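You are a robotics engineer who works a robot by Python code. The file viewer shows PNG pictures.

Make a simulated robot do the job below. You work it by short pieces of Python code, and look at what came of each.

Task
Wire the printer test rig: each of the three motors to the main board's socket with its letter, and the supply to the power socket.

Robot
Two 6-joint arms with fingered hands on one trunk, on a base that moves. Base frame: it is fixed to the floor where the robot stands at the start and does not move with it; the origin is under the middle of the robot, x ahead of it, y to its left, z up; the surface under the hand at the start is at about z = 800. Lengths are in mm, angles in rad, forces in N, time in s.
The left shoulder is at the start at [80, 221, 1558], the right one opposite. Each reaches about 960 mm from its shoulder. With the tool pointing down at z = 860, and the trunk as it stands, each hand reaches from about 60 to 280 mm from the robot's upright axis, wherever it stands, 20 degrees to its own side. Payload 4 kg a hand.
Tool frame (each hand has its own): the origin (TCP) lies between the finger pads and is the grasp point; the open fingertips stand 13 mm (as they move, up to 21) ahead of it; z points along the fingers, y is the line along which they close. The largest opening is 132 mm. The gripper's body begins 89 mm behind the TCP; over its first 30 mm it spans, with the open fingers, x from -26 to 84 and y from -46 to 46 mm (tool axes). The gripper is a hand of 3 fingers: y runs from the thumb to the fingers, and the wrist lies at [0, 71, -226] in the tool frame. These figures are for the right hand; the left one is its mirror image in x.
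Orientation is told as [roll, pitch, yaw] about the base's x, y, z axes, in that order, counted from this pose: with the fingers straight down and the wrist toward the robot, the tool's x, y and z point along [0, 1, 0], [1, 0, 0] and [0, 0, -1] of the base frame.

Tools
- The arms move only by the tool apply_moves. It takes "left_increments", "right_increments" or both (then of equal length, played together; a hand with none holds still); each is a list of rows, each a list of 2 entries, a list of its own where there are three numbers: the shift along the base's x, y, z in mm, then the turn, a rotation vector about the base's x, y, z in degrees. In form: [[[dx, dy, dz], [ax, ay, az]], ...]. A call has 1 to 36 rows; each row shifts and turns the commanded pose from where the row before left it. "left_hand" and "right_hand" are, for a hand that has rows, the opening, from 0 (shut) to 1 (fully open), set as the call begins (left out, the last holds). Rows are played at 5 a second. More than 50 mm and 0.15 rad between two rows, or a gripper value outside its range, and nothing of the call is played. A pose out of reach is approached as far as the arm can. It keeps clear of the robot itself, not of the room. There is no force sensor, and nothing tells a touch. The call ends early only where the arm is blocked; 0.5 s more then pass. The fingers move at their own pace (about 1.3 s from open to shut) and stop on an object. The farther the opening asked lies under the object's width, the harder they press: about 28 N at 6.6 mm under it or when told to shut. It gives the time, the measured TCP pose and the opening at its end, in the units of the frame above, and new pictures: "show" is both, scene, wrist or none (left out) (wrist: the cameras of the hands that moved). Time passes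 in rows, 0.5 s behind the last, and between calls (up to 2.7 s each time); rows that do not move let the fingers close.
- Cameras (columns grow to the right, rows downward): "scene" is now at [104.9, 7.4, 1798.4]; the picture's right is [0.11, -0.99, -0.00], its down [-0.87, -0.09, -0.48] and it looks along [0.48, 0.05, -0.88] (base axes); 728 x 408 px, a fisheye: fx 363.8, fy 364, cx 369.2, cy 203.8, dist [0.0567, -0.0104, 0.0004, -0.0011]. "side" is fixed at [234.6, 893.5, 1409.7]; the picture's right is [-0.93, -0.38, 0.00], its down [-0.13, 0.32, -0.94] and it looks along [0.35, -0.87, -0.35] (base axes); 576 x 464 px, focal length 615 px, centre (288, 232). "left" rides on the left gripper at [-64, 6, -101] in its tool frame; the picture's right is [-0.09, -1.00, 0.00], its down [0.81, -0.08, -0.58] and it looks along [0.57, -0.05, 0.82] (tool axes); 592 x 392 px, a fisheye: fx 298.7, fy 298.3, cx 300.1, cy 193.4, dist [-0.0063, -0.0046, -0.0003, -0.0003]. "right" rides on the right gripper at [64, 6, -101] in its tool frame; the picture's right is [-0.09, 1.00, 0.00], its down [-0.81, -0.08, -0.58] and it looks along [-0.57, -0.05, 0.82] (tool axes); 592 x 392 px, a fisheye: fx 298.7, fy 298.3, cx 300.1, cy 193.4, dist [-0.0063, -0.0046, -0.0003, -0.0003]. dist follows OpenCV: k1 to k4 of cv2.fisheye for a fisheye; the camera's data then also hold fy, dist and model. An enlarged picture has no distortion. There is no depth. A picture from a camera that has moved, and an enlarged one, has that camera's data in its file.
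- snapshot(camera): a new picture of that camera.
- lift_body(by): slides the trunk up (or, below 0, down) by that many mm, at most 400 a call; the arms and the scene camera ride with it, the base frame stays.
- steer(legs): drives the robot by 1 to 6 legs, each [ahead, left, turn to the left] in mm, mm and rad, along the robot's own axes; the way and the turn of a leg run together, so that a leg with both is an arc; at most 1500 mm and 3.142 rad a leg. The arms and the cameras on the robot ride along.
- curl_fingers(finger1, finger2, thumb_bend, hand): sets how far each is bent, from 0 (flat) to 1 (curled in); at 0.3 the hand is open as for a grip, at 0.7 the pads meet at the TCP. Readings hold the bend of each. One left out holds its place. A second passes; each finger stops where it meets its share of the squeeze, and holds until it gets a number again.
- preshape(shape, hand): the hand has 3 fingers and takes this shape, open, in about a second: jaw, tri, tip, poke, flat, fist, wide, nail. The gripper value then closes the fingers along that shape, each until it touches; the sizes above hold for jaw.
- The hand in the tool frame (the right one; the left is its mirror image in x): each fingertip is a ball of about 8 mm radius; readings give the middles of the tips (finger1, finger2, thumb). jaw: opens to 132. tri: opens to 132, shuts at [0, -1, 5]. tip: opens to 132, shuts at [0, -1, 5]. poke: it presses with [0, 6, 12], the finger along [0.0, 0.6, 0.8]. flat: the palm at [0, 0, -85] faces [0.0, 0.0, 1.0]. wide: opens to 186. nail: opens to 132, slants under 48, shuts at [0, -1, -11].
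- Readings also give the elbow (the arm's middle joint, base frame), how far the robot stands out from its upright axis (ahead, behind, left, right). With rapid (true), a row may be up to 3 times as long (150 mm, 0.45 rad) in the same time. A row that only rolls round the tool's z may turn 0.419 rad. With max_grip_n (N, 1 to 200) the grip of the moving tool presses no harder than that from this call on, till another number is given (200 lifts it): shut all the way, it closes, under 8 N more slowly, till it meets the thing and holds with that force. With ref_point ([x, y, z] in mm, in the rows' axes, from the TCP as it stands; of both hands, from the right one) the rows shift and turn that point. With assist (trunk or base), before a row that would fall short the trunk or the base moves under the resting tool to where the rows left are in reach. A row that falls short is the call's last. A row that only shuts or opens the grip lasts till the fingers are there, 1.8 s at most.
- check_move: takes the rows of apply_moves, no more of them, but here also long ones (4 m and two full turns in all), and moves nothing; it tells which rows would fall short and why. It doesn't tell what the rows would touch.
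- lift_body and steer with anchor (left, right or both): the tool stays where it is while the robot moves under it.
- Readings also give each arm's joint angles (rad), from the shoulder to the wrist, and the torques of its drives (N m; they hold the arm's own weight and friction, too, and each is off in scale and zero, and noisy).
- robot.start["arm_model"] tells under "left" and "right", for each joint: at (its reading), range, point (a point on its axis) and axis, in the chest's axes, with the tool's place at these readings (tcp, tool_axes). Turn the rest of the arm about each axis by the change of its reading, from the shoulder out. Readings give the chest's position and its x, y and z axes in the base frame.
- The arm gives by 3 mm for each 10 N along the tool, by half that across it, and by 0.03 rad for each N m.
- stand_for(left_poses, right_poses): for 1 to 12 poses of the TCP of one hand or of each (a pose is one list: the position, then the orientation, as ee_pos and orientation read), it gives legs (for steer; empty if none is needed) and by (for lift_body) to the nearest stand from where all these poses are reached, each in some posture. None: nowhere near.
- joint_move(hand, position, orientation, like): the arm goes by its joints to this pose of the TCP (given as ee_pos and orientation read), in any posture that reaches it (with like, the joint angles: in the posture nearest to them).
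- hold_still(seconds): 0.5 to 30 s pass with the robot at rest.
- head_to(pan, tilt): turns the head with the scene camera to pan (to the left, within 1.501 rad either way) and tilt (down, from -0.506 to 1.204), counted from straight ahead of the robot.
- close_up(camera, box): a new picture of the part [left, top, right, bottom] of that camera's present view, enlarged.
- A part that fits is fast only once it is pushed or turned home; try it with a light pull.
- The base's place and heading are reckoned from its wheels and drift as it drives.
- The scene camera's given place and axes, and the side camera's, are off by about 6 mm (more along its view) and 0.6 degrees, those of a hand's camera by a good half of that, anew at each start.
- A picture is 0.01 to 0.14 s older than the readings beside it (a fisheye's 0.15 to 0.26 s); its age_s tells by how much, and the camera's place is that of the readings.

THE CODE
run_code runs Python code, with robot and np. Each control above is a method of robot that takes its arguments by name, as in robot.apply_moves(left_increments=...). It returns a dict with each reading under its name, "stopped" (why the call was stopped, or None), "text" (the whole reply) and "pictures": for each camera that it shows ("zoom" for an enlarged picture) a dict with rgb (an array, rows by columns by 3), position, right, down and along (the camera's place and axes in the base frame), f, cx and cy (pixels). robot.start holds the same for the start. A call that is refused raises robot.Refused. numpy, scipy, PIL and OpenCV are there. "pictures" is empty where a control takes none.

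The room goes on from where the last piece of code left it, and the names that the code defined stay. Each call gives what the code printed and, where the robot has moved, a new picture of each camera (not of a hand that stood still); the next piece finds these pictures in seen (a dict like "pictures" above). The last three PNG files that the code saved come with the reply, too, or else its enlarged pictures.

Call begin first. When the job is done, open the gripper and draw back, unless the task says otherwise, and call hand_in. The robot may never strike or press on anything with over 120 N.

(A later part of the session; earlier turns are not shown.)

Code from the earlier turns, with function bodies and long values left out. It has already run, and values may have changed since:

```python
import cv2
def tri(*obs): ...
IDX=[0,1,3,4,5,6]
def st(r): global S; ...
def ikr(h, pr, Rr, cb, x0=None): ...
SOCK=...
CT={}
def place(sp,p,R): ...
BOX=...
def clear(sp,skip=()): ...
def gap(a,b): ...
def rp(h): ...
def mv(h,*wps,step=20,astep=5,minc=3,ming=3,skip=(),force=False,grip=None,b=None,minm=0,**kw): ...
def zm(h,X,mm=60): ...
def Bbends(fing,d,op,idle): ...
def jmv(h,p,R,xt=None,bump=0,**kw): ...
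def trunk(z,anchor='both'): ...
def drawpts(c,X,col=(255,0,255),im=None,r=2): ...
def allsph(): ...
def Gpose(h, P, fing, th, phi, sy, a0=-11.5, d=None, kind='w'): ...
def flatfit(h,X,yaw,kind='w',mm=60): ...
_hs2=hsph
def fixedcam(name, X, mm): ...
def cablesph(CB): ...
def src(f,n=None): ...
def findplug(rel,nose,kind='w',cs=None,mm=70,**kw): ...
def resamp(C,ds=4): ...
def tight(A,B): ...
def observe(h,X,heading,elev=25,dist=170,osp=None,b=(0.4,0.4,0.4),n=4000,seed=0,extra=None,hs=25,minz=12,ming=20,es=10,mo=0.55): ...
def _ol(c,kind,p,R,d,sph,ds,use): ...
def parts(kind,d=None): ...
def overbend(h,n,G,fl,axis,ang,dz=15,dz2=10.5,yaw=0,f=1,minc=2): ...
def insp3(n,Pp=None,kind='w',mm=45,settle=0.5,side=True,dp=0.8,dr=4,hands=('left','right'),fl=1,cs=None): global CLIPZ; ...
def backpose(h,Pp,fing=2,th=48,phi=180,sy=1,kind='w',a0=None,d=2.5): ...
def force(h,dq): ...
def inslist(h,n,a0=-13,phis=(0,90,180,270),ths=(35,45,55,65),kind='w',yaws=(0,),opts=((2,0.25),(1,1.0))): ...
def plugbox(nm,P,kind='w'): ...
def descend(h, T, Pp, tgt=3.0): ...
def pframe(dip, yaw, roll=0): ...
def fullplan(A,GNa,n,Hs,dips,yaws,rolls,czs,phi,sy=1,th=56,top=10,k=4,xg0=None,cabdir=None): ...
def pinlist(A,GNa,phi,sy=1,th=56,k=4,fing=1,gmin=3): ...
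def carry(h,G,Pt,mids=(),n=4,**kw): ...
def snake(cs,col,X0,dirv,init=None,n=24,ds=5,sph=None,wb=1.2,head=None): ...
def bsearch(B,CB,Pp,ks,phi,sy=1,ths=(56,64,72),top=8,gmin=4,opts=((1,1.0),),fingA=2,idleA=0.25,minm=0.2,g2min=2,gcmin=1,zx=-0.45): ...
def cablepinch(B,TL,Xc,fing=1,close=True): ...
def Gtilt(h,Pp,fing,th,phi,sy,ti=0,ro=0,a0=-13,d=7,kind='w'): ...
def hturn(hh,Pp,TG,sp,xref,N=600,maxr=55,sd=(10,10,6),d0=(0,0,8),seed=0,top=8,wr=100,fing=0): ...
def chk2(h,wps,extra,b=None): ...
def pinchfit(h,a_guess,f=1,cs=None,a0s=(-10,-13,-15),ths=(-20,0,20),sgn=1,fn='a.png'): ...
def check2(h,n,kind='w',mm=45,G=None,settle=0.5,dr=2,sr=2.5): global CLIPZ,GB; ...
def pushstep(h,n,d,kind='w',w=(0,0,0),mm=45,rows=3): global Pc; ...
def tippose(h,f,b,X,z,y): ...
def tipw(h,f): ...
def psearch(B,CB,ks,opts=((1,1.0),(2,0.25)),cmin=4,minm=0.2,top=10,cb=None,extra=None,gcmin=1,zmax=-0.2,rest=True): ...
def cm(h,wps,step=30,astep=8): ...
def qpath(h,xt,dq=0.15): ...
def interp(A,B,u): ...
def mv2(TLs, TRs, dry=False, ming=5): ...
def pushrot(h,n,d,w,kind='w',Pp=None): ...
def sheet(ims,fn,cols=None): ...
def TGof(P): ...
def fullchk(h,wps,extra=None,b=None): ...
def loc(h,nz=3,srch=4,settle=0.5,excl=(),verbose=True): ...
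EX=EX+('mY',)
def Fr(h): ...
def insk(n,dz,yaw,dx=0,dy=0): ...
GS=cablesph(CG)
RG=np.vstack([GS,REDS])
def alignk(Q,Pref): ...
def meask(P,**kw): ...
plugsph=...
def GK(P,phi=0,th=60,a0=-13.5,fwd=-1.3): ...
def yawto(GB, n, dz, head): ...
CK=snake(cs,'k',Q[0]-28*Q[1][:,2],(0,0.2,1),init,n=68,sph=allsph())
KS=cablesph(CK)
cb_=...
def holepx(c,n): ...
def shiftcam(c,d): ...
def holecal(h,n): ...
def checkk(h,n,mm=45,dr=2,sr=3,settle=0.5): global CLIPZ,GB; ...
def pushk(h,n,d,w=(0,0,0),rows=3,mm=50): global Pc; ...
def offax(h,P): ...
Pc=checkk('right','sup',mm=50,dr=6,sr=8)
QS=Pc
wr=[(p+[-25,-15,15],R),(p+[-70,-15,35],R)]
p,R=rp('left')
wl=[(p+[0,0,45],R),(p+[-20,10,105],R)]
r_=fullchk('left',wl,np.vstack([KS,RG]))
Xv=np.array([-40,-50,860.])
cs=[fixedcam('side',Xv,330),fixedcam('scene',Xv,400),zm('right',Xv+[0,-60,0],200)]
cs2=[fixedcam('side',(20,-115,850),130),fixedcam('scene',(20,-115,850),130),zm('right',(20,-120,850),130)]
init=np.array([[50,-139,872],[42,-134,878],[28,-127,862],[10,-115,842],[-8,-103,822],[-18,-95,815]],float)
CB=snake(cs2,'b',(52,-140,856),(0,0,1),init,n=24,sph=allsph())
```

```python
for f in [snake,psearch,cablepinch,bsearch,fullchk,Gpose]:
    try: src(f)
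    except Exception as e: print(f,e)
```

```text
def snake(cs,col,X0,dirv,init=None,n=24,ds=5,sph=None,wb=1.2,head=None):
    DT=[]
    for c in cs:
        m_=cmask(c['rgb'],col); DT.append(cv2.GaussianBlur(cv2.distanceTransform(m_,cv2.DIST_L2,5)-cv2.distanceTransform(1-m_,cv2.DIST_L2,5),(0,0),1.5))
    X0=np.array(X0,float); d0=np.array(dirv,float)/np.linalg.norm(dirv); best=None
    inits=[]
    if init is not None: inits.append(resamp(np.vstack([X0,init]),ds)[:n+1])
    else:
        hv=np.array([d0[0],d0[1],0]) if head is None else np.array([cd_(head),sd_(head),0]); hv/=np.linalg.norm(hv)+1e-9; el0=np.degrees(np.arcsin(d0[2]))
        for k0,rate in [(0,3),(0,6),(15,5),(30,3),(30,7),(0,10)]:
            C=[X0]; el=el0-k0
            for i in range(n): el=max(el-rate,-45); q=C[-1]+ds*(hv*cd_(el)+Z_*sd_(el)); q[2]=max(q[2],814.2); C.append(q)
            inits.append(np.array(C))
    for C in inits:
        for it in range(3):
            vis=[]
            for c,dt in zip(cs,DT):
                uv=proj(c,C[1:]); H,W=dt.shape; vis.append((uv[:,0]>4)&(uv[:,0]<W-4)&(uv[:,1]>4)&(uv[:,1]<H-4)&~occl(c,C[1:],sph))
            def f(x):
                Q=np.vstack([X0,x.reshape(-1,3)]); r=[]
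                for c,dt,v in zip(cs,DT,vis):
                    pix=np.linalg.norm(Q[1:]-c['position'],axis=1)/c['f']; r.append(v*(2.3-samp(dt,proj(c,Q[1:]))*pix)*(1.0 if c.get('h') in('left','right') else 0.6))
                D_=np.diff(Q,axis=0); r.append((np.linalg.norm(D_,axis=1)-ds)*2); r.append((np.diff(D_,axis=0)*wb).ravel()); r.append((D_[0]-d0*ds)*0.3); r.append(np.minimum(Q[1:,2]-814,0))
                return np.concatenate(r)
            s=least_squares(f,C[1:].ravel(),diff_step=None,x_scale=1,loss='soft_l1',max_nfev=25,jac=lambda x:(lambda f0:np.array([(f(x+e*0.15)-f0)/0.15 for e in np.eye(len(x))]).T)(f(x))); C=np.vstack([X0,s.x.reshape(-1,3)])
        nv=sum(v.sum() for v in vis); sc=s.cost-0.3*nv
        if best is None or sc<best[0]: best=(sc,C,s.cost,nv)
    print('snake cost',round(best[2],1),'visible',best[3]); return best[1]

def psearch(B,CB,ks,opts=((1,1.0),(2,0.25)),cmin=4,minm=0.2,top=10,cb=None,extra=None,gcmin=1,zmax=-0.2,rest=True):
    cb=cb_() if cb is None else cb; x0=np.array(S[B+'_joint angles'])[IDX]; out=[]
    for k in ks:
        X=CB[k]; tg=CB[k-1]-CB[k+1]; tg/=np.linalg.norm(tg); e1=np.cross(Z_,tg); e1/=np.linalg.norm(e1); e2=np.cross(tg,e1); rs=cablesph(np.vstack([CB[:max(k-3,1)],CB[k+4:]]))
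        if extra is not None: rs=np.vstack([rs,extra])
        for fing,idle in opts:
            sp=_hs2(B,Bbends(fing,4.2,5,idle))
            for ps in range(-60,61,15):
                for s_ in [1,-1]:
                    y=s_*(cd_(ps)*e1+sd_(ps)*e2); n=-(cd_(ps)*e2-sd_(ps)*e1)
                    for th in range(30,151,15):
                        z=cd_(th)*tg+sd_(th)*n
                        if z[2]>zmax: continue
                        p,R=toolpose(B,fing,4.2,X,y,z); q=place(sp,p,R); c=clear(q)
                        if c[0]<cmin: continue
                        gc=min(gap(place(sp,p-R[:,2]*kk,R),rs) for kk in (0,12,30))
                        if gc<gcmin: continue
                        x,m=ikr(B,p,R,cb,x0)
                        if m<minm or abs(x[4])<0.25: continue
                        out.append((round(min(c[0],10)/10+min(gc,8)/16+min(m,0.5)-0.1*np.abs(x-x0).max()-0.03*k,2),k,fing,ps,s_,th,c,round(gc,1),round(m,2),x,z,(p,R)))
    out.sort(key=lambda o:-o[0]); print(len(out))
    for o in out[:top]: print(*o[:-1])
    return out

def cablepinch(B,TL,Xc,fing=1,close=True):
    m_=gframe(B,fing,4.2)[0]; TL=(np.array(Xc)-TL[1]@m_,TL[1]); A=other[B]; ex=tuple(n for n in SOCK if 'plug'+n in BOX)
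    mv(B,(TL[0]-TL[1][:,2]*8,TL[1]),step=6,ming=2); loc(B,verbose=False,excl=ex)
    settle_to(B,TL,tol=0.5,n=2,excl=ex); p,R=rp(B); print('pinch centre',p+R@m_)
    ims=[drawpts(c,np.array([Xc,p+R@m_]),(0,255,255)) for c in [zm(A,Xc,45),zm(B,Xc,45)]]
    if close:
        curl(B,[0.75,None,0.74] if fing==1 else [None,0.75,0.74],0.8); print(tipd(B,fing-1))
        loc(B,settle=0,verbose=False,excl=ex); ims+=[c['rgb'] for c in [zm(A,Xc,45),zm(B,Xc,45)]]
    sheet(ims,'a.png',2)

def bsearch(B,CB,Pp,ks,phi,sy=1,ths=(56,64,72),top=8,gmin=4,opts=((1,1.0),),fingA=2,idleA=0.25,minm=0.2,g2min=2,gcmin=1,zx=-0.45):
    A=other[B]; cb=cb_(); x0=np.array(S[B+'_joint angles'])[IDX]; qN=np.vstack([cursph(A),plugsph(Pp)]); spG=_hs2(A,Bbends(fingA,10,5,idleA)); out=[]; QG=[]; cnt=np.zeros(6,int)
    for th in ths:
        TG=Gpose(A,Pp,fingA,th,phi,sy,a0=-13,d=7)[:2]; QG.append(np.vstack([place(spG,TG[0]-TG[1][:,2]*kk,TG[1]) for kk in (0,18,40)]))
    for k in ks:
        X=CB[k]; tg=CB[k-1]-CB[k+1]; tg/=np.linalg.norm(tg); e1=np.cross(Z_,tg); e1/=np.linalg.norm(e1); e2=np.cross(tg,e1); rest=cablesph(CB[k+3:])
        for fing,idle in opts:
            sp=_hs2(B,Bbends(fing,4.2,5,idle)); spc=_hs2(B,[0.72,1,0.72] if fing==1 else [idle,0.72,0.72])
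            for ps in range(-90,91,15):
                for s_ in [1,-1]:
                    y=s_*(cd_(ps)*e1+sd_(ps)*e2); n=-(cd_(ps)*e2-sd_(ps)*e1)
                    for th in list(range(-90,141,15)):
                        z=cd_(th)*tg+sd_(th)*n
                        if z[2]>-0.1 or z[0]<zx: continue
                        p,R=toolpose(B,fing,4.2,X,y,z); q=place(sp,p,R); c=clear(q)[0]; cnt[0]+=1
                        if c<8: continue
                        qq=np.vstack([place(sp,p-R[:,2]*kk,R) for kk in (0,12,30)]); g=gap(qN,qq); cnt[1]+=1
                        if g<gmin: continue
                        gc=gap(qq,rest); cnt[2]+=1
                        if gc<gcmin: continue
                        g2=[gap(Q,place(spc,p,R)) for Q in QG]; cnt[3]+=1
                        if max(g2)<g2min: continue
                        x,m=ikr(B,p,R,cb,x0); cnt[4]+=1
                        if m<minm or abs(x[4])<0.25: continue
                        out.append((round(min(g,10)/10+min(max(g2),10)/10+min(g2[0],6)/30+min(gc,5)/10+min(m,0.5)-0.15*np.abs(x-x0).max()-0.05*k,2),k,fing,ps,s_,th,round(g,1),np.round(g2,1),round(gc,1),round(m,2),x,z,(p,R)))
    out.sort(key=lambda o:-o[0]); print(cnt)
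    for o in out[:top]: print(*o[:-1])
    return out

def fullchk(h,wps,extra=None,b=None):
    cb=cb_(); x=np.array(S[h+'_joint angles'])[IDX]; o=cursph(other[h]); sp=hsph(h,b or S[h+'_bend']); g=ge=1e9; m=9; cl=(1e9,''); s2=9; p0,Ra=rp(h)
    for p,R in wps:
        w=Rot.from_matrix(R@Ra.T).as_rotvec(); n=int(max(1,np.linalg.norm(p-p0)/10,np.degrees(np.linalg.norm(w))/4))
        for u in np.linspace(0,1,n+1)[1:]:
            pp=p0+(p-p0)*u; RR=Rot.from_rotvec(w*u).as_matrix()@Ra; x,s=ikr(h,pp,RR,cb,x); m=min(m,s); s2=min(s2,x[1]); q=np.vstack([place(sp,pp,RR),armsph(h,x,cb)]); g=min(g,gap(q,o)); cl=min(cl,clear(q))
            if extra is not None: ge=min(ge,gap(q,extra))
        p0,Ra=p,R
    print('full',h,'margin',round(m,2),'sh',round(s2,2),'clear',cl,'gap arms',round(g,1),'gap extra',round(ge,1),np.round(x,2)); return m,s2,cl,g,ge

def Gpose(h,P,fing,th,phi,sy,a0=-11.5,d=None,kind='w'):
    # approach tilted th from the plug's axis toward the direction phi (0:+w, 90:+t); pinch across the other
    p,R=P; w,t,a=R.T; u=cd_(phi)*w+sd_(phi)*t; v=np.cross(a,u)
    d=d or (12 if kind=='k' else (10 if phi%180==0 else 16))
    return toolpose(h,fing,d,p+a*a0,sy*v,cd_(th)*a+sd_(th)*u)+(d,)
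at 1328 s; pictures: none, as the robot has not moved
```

```python
for f in [loc,zm,fixedcam,mv,jmv,mv2,carry,observe,findplug,meask,flatfit]:
    try: src(f)
    except Exception as e: print(f,e)
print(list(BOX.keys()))
```

```text
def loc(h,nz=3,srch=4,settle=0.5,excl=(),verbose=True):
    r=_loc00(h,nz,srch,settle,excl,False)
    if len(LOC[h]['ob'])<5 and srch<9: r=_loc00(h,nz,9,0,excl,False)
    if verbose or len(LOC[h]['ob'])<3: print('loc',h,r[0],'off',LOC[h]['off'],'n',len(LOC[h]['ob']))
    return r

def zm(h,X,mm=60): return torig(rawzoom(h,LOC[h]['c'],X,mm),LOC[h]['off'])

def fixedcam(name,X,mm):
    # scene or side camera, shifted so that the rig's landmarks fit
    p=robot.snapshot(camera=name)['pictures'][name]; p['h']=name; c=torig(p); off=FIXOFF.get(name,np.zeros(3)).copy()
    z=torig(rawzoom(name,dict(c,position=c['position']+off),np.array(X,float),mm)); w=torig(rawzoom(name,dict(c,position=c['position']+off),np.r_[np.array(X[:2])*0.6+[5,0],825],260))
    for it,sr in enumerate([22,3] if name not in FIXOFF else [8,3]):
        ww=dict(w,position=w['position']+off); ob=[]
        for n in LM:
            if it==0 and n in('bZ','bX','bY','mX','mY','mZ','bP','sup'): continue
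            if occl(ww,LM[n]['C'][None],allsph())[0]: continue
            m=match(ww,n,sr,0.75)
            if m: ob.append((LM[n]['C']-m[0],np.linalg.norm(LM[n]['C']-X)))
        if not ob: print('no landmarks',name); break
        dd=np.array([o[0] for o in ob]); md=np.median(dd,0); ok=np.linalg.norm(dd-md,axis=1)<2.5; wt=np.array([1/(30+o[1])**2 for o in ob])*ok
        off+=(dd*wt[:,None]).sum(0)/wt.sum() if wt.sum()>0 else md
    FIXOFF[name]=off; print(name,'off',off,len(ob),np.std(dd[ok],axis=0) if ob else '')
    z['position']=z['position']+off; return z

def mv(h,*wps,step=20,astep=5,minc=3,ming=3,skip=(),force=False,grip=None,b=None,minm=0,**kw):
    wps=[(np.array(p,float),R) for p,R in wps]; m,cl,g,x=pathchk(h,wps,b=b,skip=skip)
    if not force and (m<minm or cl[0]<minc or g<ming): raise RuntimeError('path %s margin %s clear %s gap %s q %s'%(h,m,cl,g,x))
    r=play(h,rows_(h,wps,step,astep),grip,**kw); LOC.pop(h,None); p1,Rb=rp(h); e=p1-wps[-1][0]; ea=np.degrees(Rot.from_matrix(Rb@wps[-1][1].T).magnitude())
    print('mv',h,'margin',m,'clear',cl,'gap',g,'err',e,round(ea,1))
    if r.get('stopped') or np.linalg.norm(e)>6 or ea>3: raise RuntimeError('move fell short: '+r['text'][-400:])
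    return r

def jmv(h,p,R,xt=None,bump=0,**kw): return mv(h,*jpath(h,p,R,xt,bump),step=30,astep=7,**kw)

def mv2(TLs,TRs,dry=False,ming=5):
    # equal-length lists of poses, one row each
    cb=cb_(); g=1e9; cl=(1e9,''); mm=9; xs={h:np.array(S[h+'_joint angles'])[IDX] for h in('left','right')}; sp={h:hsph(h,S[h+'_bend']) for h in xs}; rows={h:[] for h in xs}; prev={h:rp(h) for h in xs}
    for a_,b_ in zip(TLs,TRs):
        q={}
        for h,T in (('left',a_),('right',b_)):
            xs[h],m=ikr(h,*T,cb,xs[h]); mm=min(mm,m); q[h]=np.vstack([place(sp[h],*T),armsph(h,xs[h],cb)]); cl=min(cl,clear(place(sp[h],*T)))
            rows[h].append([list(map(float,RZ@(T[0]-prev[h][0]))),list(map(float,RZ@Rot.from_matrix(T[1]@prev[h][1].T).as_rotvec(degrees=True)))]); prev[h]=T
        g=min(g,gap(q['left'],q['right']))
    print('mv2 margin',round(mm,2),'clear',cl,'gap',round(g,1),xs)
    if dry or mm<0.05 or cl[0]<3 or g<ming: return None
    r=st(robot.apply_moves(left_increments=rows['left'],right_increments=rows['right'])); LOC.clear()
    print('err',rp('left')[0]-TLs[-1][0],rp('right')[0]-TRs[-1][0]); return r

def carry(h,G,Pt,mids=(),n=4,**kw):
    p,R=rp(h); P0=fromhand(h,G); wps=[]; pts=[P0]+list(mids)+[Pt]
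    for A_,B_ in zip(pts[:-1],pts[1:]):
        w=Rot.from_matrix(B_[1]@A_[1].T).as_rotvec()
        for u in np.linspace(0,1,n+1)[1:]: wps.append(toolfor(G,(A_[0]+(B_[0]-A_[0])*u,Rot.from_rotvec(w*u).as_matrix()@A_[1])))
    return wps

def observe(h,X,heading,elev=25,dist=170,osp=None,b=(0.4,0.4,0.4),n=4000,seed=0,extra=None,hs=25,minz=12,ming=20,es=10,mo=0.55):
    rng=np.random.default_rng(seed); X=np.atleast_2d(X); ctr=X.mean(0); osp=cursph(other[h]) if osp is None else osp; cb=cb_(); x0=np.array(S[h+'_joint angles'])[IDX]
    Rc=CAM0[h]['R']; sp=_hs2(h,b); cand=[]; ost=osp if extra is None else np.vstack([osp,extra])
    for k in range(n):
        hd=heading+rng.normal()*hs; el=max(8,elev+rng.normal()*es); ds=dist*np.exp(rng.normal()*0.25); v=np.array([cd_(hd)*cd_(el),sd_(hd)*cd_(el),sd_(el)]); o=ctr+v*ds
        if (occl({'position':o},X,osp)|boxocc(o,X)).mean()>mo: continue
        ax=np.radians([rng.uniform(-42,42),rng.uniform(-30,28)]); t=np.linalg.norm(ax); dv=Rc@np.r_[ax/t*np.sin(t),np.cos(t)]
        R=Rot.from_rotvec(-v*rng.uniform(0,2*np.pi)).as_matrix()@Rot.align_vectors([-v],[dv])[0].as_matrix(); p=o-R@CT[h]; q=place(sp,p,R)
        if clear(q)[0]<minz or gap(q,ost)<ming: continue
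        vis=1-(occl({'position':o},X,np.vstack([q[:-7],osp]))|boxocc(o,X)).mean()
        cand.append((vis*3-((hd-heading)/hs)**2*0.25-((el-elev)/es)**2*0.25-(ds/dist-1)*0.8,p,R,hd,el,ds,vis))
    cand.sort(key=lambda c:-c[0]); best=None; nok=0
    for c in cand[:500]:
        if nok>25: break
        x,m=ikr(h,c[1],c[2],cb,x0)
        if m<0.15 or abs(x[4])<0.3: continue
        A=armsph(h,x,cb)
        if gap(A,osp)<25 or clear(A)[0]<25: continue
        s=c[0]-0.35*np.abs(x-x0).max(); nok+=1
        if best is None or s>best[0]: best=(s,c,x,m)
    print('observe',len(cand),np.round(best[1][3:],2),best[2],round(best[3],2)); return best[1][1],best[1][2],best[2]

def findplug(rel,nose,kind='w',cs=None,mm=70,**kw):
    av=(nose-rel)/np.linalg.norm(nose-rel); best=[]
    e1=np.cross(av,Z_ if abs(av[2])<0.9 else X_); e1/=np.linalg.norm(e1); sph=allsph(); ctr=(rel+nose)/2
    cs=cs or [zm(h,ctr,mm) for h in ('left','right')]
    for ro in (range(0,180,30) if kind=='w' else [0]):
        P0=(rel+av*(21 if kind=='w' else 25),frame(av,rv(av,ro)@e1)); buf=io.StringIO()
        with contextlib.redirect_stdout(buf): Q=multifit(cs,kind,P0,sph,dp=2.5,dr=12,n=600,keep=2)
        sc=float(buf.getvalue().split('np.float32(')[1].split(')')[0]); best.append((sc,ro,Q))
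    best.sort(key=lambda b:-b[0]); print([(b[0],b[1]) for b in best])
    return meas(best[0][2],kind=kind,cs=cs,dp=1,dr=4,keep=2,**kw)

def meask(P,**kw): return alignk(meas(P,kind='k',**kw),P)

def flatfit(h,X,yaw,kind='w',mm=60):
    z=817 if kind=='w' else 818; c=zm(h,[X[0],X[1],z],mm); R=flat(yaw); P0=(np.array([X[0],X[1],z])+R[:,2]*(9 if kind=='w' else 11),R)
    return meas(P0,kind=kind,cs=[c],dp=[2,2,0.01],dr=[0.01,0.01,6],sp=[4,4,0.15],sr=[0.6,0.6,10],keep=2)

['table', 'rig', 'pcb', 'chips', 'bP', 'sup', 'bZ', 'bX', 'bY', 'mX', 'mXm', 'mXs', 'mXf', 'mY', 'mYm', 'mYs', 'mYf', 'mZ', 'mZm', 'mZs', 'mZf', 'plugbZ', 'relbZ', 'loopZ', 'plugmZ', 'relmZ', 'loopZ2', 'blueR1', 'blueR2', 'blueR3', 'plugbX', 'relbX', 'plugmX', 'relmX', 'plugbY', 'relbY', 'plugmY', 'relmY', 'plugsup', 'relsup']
at 1328 s; pictures: none, as the robot has not moved
```

```python
r1=robot.snapshot(camera='scene'); r2=robot.snapshot(camera='side'); r3=robot.snapshot(camera='left'); r4=robot.snapshot(camera='right')
ims=[list(r['pictures'].values())[0]['rgb'] for r in (r1,r2,r3,r4)]
sheet(ims,'a.png',2)
```

```text
at 1328 s; pictures: a.png
```

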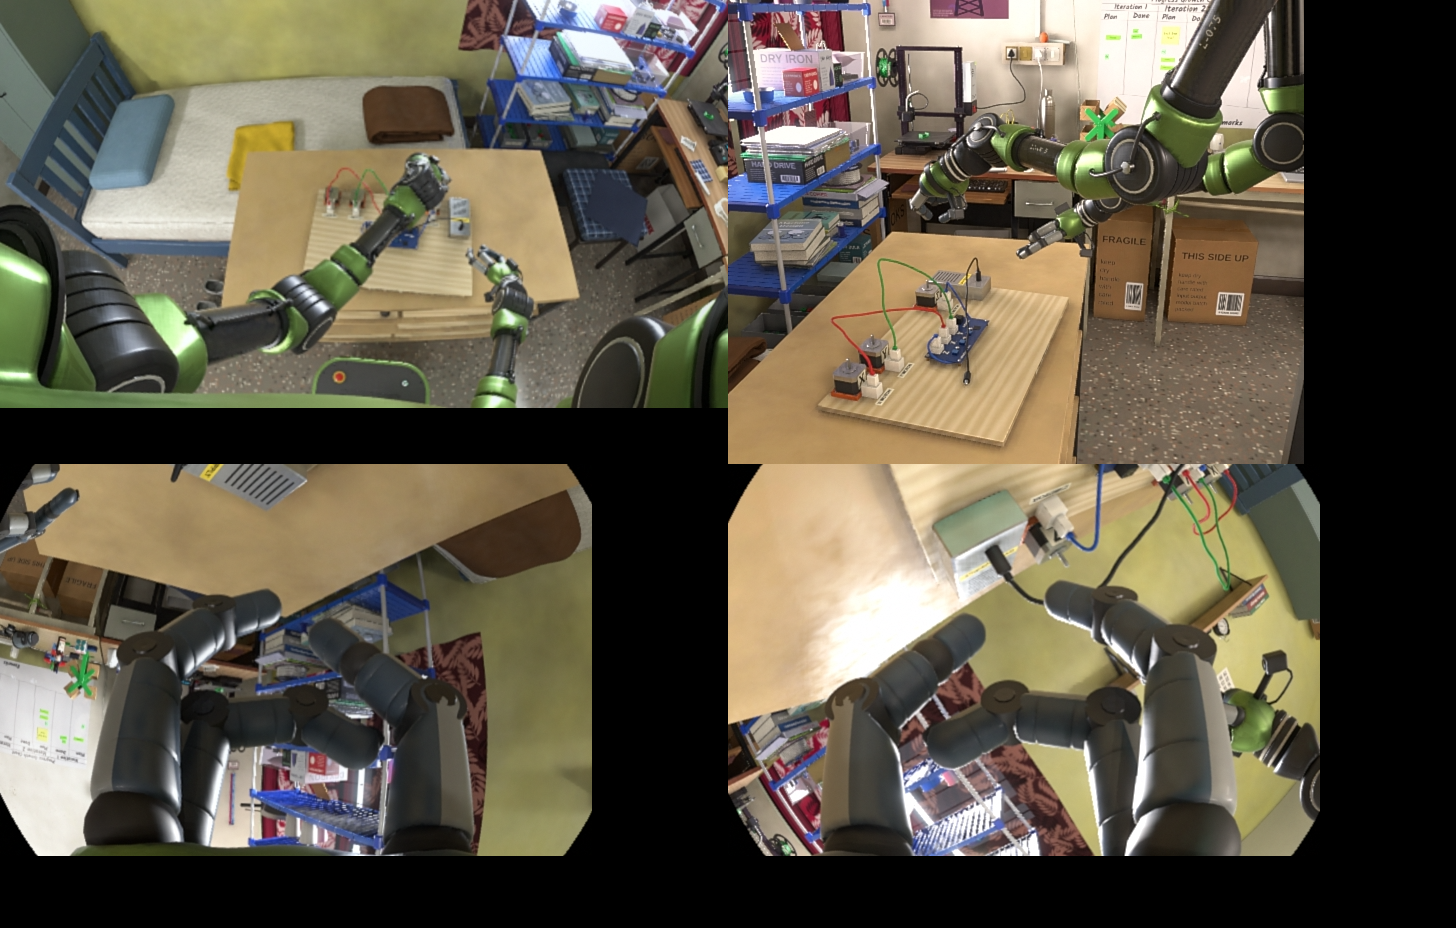

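```python
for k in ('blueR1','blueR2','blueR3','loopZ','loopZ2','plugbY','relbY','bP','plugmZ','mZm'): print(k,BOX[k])
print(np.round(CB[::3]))
OLDB={k:BOX.pop(k) for k in ('blueR1','blueR2','blueR3')}
BLU=cablesph(CB); CBL=CB.copy()
RGB=np.vstack([RG,BLU])
src(cb_); src(clear); src(cablesph); src(plugsph); src(trunk)
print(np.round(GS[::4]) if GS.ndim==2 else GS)
```

```text
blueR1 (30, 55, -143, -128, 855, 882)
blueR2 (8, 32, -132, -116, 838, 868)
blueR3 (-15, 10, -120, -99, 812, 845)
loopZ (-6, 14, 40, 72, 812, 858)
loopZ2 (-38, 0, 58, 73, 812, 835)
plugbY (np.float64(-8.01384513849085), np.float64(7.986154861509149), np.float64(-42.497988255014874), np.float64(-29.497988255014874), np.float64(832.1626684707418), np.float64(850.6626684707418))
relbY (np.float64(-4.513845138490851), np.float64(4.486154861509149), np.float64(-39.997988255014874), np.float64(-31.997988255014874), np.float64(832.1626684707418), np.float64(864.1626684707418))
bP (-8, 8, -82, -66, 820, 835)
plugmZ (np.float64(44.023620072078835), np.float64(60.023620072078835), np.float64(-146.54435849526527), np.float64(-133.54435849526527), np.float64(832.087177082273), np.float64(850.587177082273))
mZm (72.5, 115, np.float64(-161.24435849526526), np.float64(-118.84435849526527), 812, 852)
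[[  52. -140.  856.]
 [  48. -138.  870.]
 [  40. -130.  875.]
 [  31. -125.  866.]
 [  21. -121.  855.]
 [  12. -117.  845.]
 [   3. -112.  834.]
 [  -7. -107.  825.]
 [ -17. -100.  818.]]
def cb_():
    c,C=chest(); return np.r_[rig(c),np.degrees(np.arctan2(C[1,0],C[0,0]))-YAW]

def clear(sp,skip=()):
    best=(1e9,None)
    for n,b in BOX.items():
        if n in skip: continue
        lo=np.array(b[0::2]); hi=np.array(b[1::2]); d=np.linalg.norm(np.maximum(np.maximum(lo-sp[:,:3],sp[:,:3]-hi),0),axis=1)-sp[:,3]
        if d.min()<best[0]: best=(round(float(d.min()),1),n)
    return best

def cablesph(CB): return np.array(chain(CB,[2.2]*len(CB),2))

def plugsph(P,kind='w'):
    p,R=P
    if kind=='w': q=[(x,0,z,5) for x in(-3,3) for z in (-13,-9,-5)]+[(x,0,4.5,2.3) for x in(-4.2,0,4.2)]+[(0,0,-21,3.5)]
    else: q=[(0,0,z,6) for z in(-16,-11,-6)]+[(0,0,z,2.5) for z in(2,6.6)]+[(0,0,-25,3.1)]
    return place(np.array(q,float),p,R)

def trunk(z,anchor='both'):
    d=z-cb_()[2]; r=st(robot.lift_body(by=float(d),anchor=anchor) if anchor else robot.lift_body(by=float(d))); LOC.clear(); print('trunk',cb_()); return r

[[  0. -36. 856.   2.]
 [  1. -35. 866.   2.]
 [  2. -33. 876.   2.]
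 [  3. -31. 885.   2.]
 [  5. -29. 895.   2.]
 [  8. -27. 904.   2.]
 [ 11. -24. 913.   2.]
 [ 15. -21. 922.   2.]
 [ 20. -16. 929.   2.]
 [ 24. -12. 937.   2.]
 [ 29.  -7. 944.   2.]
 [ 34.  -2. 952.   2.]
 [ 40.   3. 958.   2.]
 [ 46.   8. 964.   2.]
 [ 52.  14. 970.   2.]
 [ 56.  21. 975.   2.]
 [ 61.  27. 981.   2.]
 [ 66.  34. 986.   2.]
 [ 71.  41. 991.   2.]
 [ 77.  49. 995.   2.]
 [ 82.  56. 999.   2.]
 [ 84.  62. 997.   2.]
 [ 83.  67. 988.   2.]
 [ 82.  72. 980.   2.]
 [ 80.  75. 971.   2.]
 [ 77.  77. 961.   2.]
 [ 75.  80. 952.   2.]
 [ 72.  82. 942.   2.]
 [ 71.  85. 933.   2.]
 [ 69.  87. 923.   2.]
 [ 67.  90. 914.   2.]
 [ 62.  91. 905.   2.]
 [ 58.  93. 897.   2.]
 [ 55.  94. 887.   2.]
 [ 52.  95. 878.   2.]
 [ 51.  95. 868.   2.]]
at 1328 s; pictures: none, as the robot has not moved
```

```python
res=[]
for h in ('left','right'):
    x0=np.array(S[h+'_joint angles'])[IDX]
    spc=_hs2(h,Bbends(1,12,0,1.0)); spo=_hs2(h,Bbends(1,12,4,1.0))
    for sy in (1,-1):
        for th in (50,60,70):
            for yaw in range(-180,180,10):
                T=Gpose(h,insk('bP',0,yaw),1,th,0,sy,-13.5,d=9,kind='k')[:2]
                if T[1][0,2]<-0.5: continue
                qc=place(spc,*T); qo=np.vstack([place(spo,T[0]-T[1][:,2]*kk,T[1]) for kk in (0,10,25)])
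                c1=clear(qc,skip=('bP',)); c2=clear(qo,skip=('bP',)); g=gap(np.vstack([qc,qo]),RGB)
                if c1[0]<0.5 or g<-1: continue
                ms=[]
                for cz in (1500,1565):
                    cb=cb_().copy(); cb[2]=cz; x,m=ikr(h,*T,cb,x0); ms.append((round(m,2),np.round(x,2)))
                if max(ms[0][0],ms[1][0])<0.15: continue
                res.append((h,sy,th,yaw,c1,c2,round(g,1),ms))
                print(h,sy,th,yaw,c1,c2,round(g,1),ms[0][0],ms[1][0],ms[0][1], np.round(T[1][:,2],2))
```

```text
left 1 50 0 (0.9, 'plugbY') (-0.9, 'plugbY') 7.7 0.56 -0.0 [-0.78  0.34  0.94 -0.72 -1.44  0.12] [ 0.77 -0.04 -0.64]
left 1 50 10 (4.9, 'plugbY') (2.8, 'plugbY') 11.3 0.48 -1.19 [-0.8   0.45  0.78 -0.68 -1.52  0.3 ] [ 0.76  0.09 -0.64]
left 1 50 20 (8.1, 'plugbY') (5.9, 'plugbY') 11.4 0.22 -2.43 [-0.81  0.6   0.52 -0.62 -1.54  0.5 ] [ 0.73  0.22 -0.64]
left 1 60 0 (0.9, 'plugbY') (-0.8, 'plugbY') 8.4 0.59 -0.72 [-0.83  0.32  0.89 -0.86 -1.36  0.32] [ 0.87 -0.04 -0.5 ]
left 1 60 10 (5.0, 'plugbY') (2.8, 'plugbY') 11.6 0.38 -1.64 [-0.85  0.45  0.68 -0.82 -1.45  0.51] [ 0.86  0.11 -0.5 ]
left 1 70 0 (1.0, 'plugbY') (-0.9, 'plugbY') 9.0 0.45 -1.53 [-0.87  0.34  0.75 -1.03 -1.29  0.58] [ 0.94 -0.04 -0.34]
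left -1 50 10 (3.5, 'plugbY') (2.1, 'plugbY') 11.5 0.72 0.12 [-0.77  0.15  1.02 -1.87 -0.36 -1.93] [ 0.75  0.17 -0.64]
left -1 50 20 (7.5, 'plugbY') (6.2, 'plugbY') 13.8 0.59 -0.88 [-0.83  0.24  0.89 -1.74 -0.58 -1.97] [ 0.71  0.3  -0.64]
left -1 50 30 (10.8, 'plugbY') (9.5, 'plugbY') 13.0 0.4 -1.7 [-0.87  0.37  0.7  -1.69 -0.78 -1.91] [ 0.64  0.42 -0.64]
left -1 60 10 (3.5, 'plugbY') (1.9, 'plugbY') 12.0 0.52 -1.42 [-0.81  0.2   0.82 -2.31 -0.58 -1.57] [ 0.85  0.19 -0.5 ]
left -1 60 20 (7.4, 'plugbY') (5.9, 'plugbY') 13.4 0.32 -2.44 [-0.87  0.33  0.62 -2.1  -0.77 -1.67] [ 0.8   0.33 -0.5 ]
right 1 50 10 (3.4, 'relbY') (1.3, 'relbY') 5.8 0.39 -0.15 [-0.23 -0.1   1.31 -1.48  0.51 -2.61] [ 0.76  0.09 -0.64]
right 1 50 20 (6.3, 'plugbY') (3.9, 'plugbY') 5.2 0.4 0.06 [-0.11 -0.07  1.27 -1.59  0.77 -2.6 ] [ 0.73  0.22 -0.64]
right 1 50 30 (8.7, 'plugbY') (5.6, 'plugbY') 0.8 0.91 0.51 [-0.02 -0.01  1.21  1.47 -1.02  0.52] [ 0.68  0.35 -0.64]
right -1 50 20 (3.4, 'relbY') (1.9, 'relbY') 6.6 0.94 0.82 [-0.42 -0.01  1.41 -0.69 -1.06 -0.5 ] [ 0.71  0.3  -0.64]
right -1 50 30 (7.3, 'plugbY') (5.5, 'plugbY') 5.6 1.09 0.84 [-0.34 -0.03  1.43 -0.6  -0.92 -0.73] [ 0.64  0.42 -0.64]
right -1 50 40 (10.3, 'plugbY') (8.1, 'plugbY') 2.0 1.12 0.84 [-0.26 -0.03  1.43 -0.46 -0.79 -1.02] [ 0.56  0.52 -0.64]
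right -1 60 10 (0.9, 'relbY') (-0.8, 'relbY') 4.1 0.94 0.7 [-0.51 -0.02  1.33 -0.88 -1.07 -0.07] [ 0.85  0.19 -0.5 ]
right -1 60 20 (5.4, 'plugbY') (3.6, 'plugbY') 6.8 1.07 0.76 [-0.42 -0.07  1.37 -0.83 -0.88 -0.27] [ 0.8   0.33 -0.5 ]
right -1 60 30 (8.1, 'plugbY') (6.1, 'plugbY') 3.6 1.07 0.78 [-0.33 -0.08  1.39 -0.71 -0.7  -0.54] [ 0.73  0.47 -0.5 ]
right -1 60 40 (11.3, 'plugbY') (9.0, 'plugbY') -0.5 1.07 0.77 [-0.23 -0.08  1.39 -0.47 -0.55 -0.92] [ 0.64  0.59 -0.5 ]
right -1 70 10 (3.0, 'plugbY') (1.3, 'relbY') 5.6 0.94 0.56 [-0.53 -0.04  1.24 -1.08 -0.95  0.22] [ 0.92  0.2  -0.34]
right -1 70 20 (5.8, 'plugbY') (4.1, 'plugbY') 5.1 0.99 0.62 [-0.43 -0.09  1.29 -1.07 -0.72  0.05] [ 0.87  0.36 -0.34]
right -1 70 30 (7.7, 'rig') (6.8, 'plugbY') 1.3 1.01 0.64 [-0.31 -0.1   1.31 -0.97 -0.49 -0.2 ] [ 0.79  0.5  -0.34]
at 1328 s; pictures: none, as the robot has not moved
```

```python
import linecache
hits=[]
for i in range(300,480):
    L=linecache.getlines('code%d'%i)
    t=''.join(L)
    if 'psearch(' in t or 'cablepinch(' in t or 'mv2(' in t: hits.append(i)
print(hits)
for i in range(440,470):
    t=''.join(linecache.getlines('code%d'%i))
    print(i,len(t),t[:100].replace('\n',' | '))
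```

```text
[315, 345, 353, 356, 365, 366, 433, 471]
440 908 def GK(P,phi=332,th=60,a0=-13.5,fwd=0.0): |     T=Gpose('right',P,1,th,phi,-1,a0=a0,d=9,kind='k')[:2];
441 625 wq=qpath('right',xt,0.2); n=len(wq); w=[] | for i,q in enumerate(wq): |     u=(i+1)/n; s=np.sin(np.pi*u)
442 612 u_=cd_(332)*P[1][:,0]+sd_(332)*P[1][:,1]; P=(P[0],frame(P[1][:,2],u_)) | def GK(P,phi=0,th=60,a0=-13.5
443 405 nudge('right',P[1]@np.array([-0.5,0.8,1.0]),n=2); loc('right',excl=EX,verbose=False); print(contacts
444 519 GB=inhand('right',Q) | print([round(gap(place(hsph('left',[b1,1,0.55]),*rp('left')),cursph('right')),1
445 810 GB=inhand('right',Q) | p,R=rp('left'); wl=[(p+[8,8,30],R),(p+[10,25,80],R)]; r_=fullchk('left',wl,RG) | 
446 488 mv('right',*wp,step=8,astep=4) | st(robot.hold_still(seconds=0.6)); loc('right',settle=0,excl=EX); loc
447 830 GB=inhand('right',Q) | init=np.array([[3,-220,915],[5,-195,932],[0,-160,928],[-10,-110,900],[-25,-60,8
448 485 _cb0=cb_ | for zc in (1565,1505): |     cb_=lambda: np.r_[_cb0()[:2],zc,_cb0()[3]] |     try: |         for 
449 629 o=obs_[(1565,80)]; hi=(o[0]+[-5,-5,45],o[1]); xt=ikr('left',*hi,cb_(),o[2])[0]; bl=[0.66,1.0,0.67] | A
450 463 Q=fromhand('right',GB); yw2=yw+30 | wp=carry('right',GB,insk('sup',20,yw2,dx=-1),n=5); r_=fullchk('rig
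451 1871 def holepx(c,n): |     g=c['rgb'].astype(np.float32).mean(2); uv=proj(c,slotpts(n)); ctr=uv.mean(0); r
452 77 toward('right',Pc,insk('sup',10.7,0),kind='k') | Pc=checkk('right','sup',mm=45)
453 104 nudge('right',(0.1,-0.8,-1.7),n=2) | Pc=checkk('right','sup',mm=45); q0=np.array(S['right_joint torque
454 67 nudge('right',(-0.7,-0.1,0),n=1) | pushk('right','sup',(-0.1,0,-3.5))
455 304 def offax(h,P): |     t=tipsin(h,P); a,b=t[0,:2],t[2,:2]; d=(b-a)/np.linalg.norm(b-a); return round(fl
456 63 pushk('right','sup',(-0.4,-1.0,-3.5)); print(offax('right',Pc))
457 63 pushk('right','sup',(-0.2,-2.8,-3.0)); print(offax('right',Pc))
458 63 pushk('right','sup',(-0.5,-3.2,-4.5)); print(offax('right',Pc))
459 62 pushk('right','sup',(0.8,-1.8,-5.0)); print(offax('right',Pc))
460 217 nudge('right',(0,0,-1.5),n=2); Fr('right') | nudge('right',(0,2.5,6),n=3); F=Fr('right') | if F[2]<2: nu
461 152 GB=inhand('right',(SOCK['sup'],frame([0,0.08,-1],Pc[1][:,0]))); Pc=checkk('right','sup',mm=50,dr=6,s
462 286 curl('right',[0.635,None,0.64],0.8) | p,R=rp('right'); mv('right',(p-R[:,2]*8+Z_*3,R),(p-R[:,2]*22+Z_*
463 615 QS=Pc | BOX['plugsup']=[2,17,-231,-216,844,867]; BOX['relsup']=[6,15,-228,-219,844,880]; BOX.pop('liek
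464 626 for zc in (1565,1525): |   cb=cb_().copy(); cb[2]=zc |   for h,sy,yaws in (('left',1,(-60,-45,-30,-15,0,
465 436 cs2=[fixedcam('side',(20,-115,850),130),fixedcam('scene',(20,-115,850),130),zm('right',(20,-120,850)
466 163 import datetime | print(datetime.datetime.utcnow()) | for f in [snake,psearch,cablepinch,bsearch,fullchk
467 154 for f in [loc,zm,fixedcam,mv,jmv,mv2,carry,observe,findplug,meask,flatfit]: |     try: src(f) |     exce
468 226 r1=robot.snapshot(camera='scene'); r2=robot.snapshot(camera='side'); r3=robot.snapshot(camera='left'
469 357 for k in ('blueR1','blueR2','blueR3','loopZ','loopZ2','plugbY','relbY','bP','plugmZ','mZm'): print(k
at 1328 s; pictures: none, as the robot has not moved
```

```python
EXS=EX+('sup',)
loc('right',excl=EXS,settle=0)
Xv=np.array([-50,-20,850.])
cs=[fixedcam('side',Xv,330),fixedcam('scene',Xv,330),zm('right',np.array([-20,-100,880.]),260)]
def rs(im,w=728): return cv2.resize(im,None,fx=w/im.shape[1],fy=w/im.shape[1])
sheet([rs(drawpts(c,CK[::3],(255,0,255))) for c in cs],'a.png',2)
print([c['rgb'].shape for c in cs]); print(rp('left'),rp('right'))
```

```text
loc right [ -79.38 -256.98  912.46] off [-0.45  0.65 -0.58] n 6
side off [2.12 2.76 0.  ] 9 [0.4  0.32 0.  ]
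scene off [ 8.81 -3.43  0.  ] 3 [1.16 0.27 0.  ]
[(464, 576, 3), (728, 728, 3), (592, 592, 3)]
(array([  68.03, -137.93, 1021.01]), array([[ 0.46, -0.79,  0.41],
       [-0.6 , -0.62, -0.51],
       [ 0.65, -0.02, -0.76]])) (array([ -79.38, -256.98,  912.46]), array([[-0.59, -0.23,  0.78],
       [ 0.26,  0.86,  0.45],
       [-0.77,  0.46, -0.44]]))
at 1328 s; pictures: a.png
```

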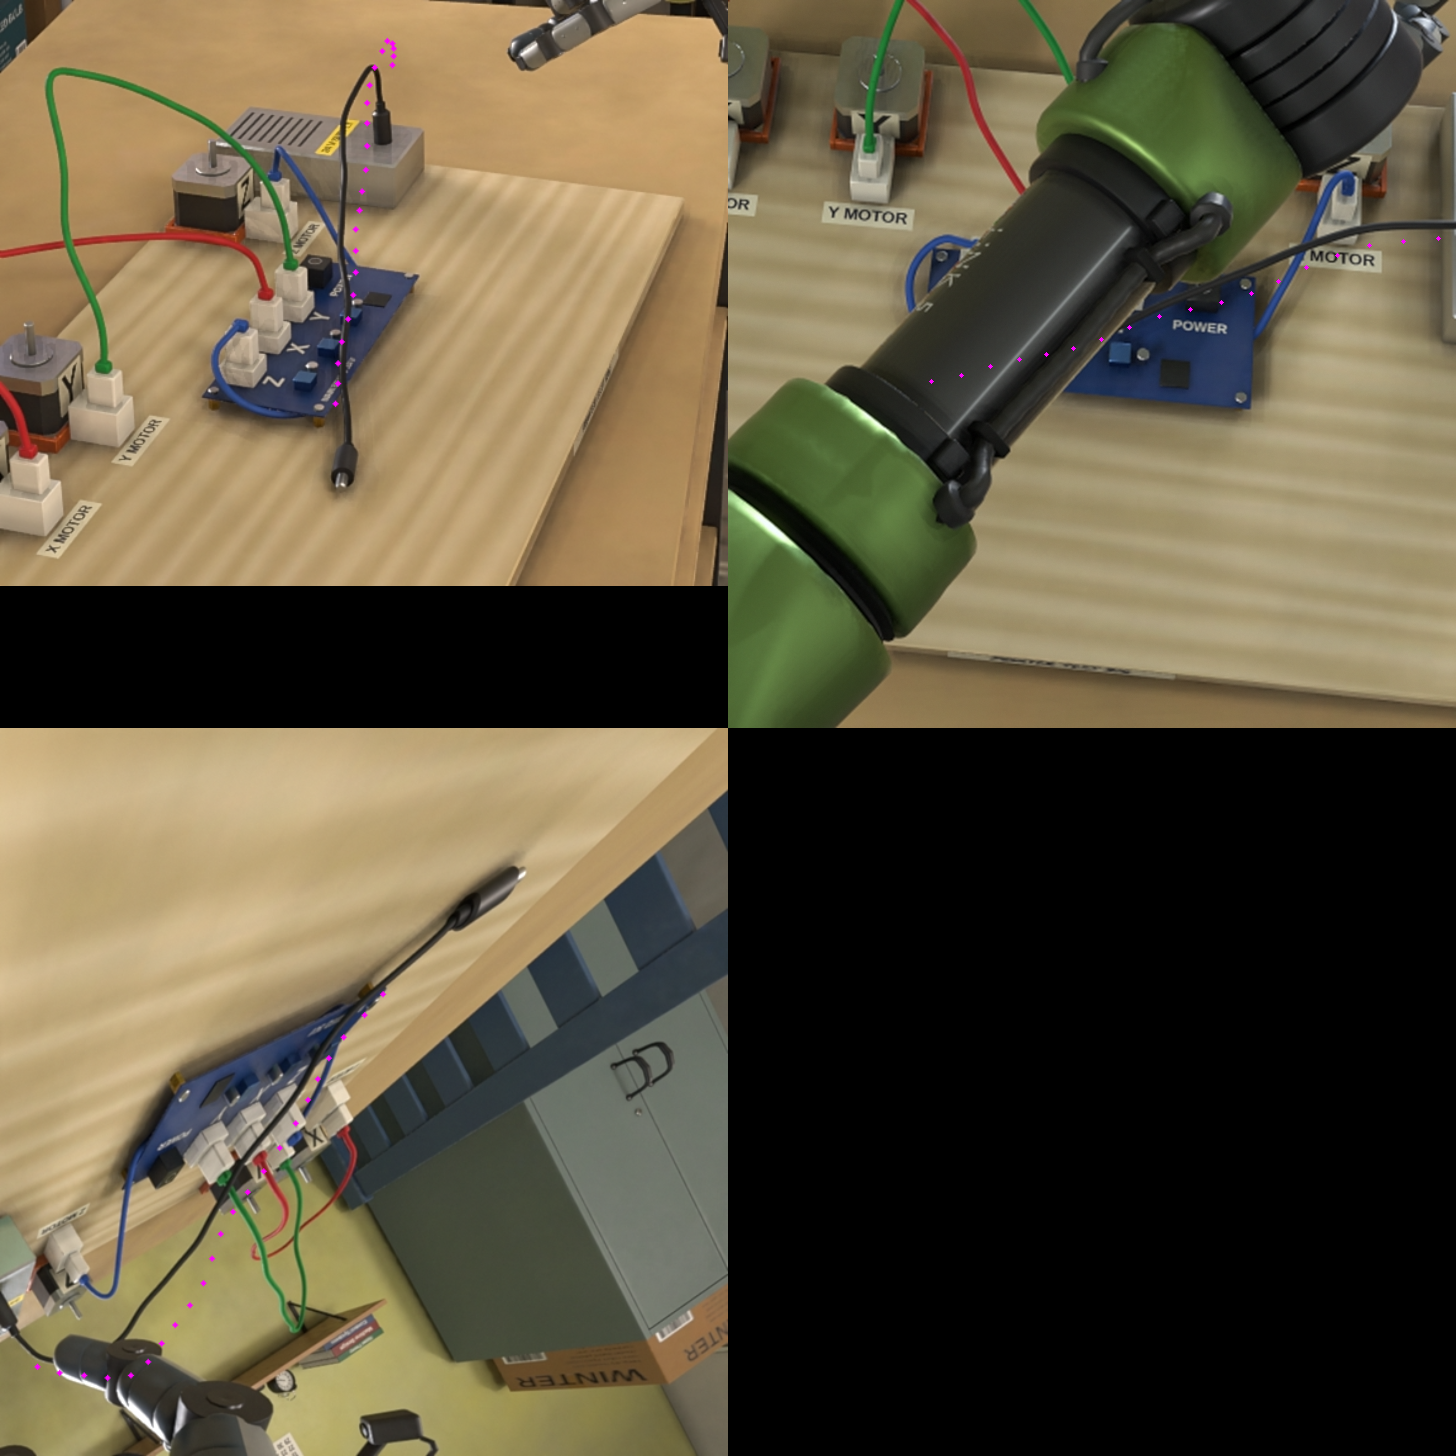

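```python
k1=576/728; k3=592/728
rel=tri((cs[0],(347*k1,441*k1)),(cs[2],(450*k3,(920-728)*k3))); nose=tri((cs[0],(341*k1,490*k1)),(cs[2],(524*k3,(872-728)*k3))); print(rel,nose)
av=nose[0]-rel[0]; av/=np.linalg.norm(av)
init=np.array([[5,-220,893],[5,-200,908],[3,-160,905],[-8,-110,888],[-22,-60,862],[-40,-10,838],[-52,30,826],rel[0]],float)
print(len(resamp(np.vstack([QS[0]-28*QS[1][:,2],init]),5)))
CK=snake(cs,'k',QS[0]-28*QS[1][:,2],(0,0.1,1),init,n=68,sph=allsph()); print(np.round(CK[::4]).tolist())
sheet([rs(drawpts(c,CK[::2],(255,0,255))) for c in cs],'a.png',2)
```

```text
(array([-75.65,  76.33, 817.74]), array([2.18, 2.18])) (array([-86.33, 117.05, 817.84]), array([0.96, 0.96]))
71
snake cost 194.8 visible 180
[[11.0, -224.0, 872.0], [12.0, -219.0, 891.0], [11.0, -204.0, 903.0], [6.0, -185.0, 909.0], [5.0, -165.0, 910.0], [5.0, -146.0, 903.0], [2.0, -128.0, 897.0], [-6.0, -109.0, 891.0], [-13.0, -92.0, 883.0], [-18.0, -75.0, 873.0], [-22.0, -58.0, 863.0], [-29.0, -42.0, 855.0], [-39.0, -25.0, 849.0], [-45.0, -8.0, 840.0], [-49.0, 9.0, 830.0], [-54.0, 27.0, 823.0], [-61.0, 45.0, 821.0], [-69.0, 63.0, 819.0]]
at 1328 s; pictures: a.png
```

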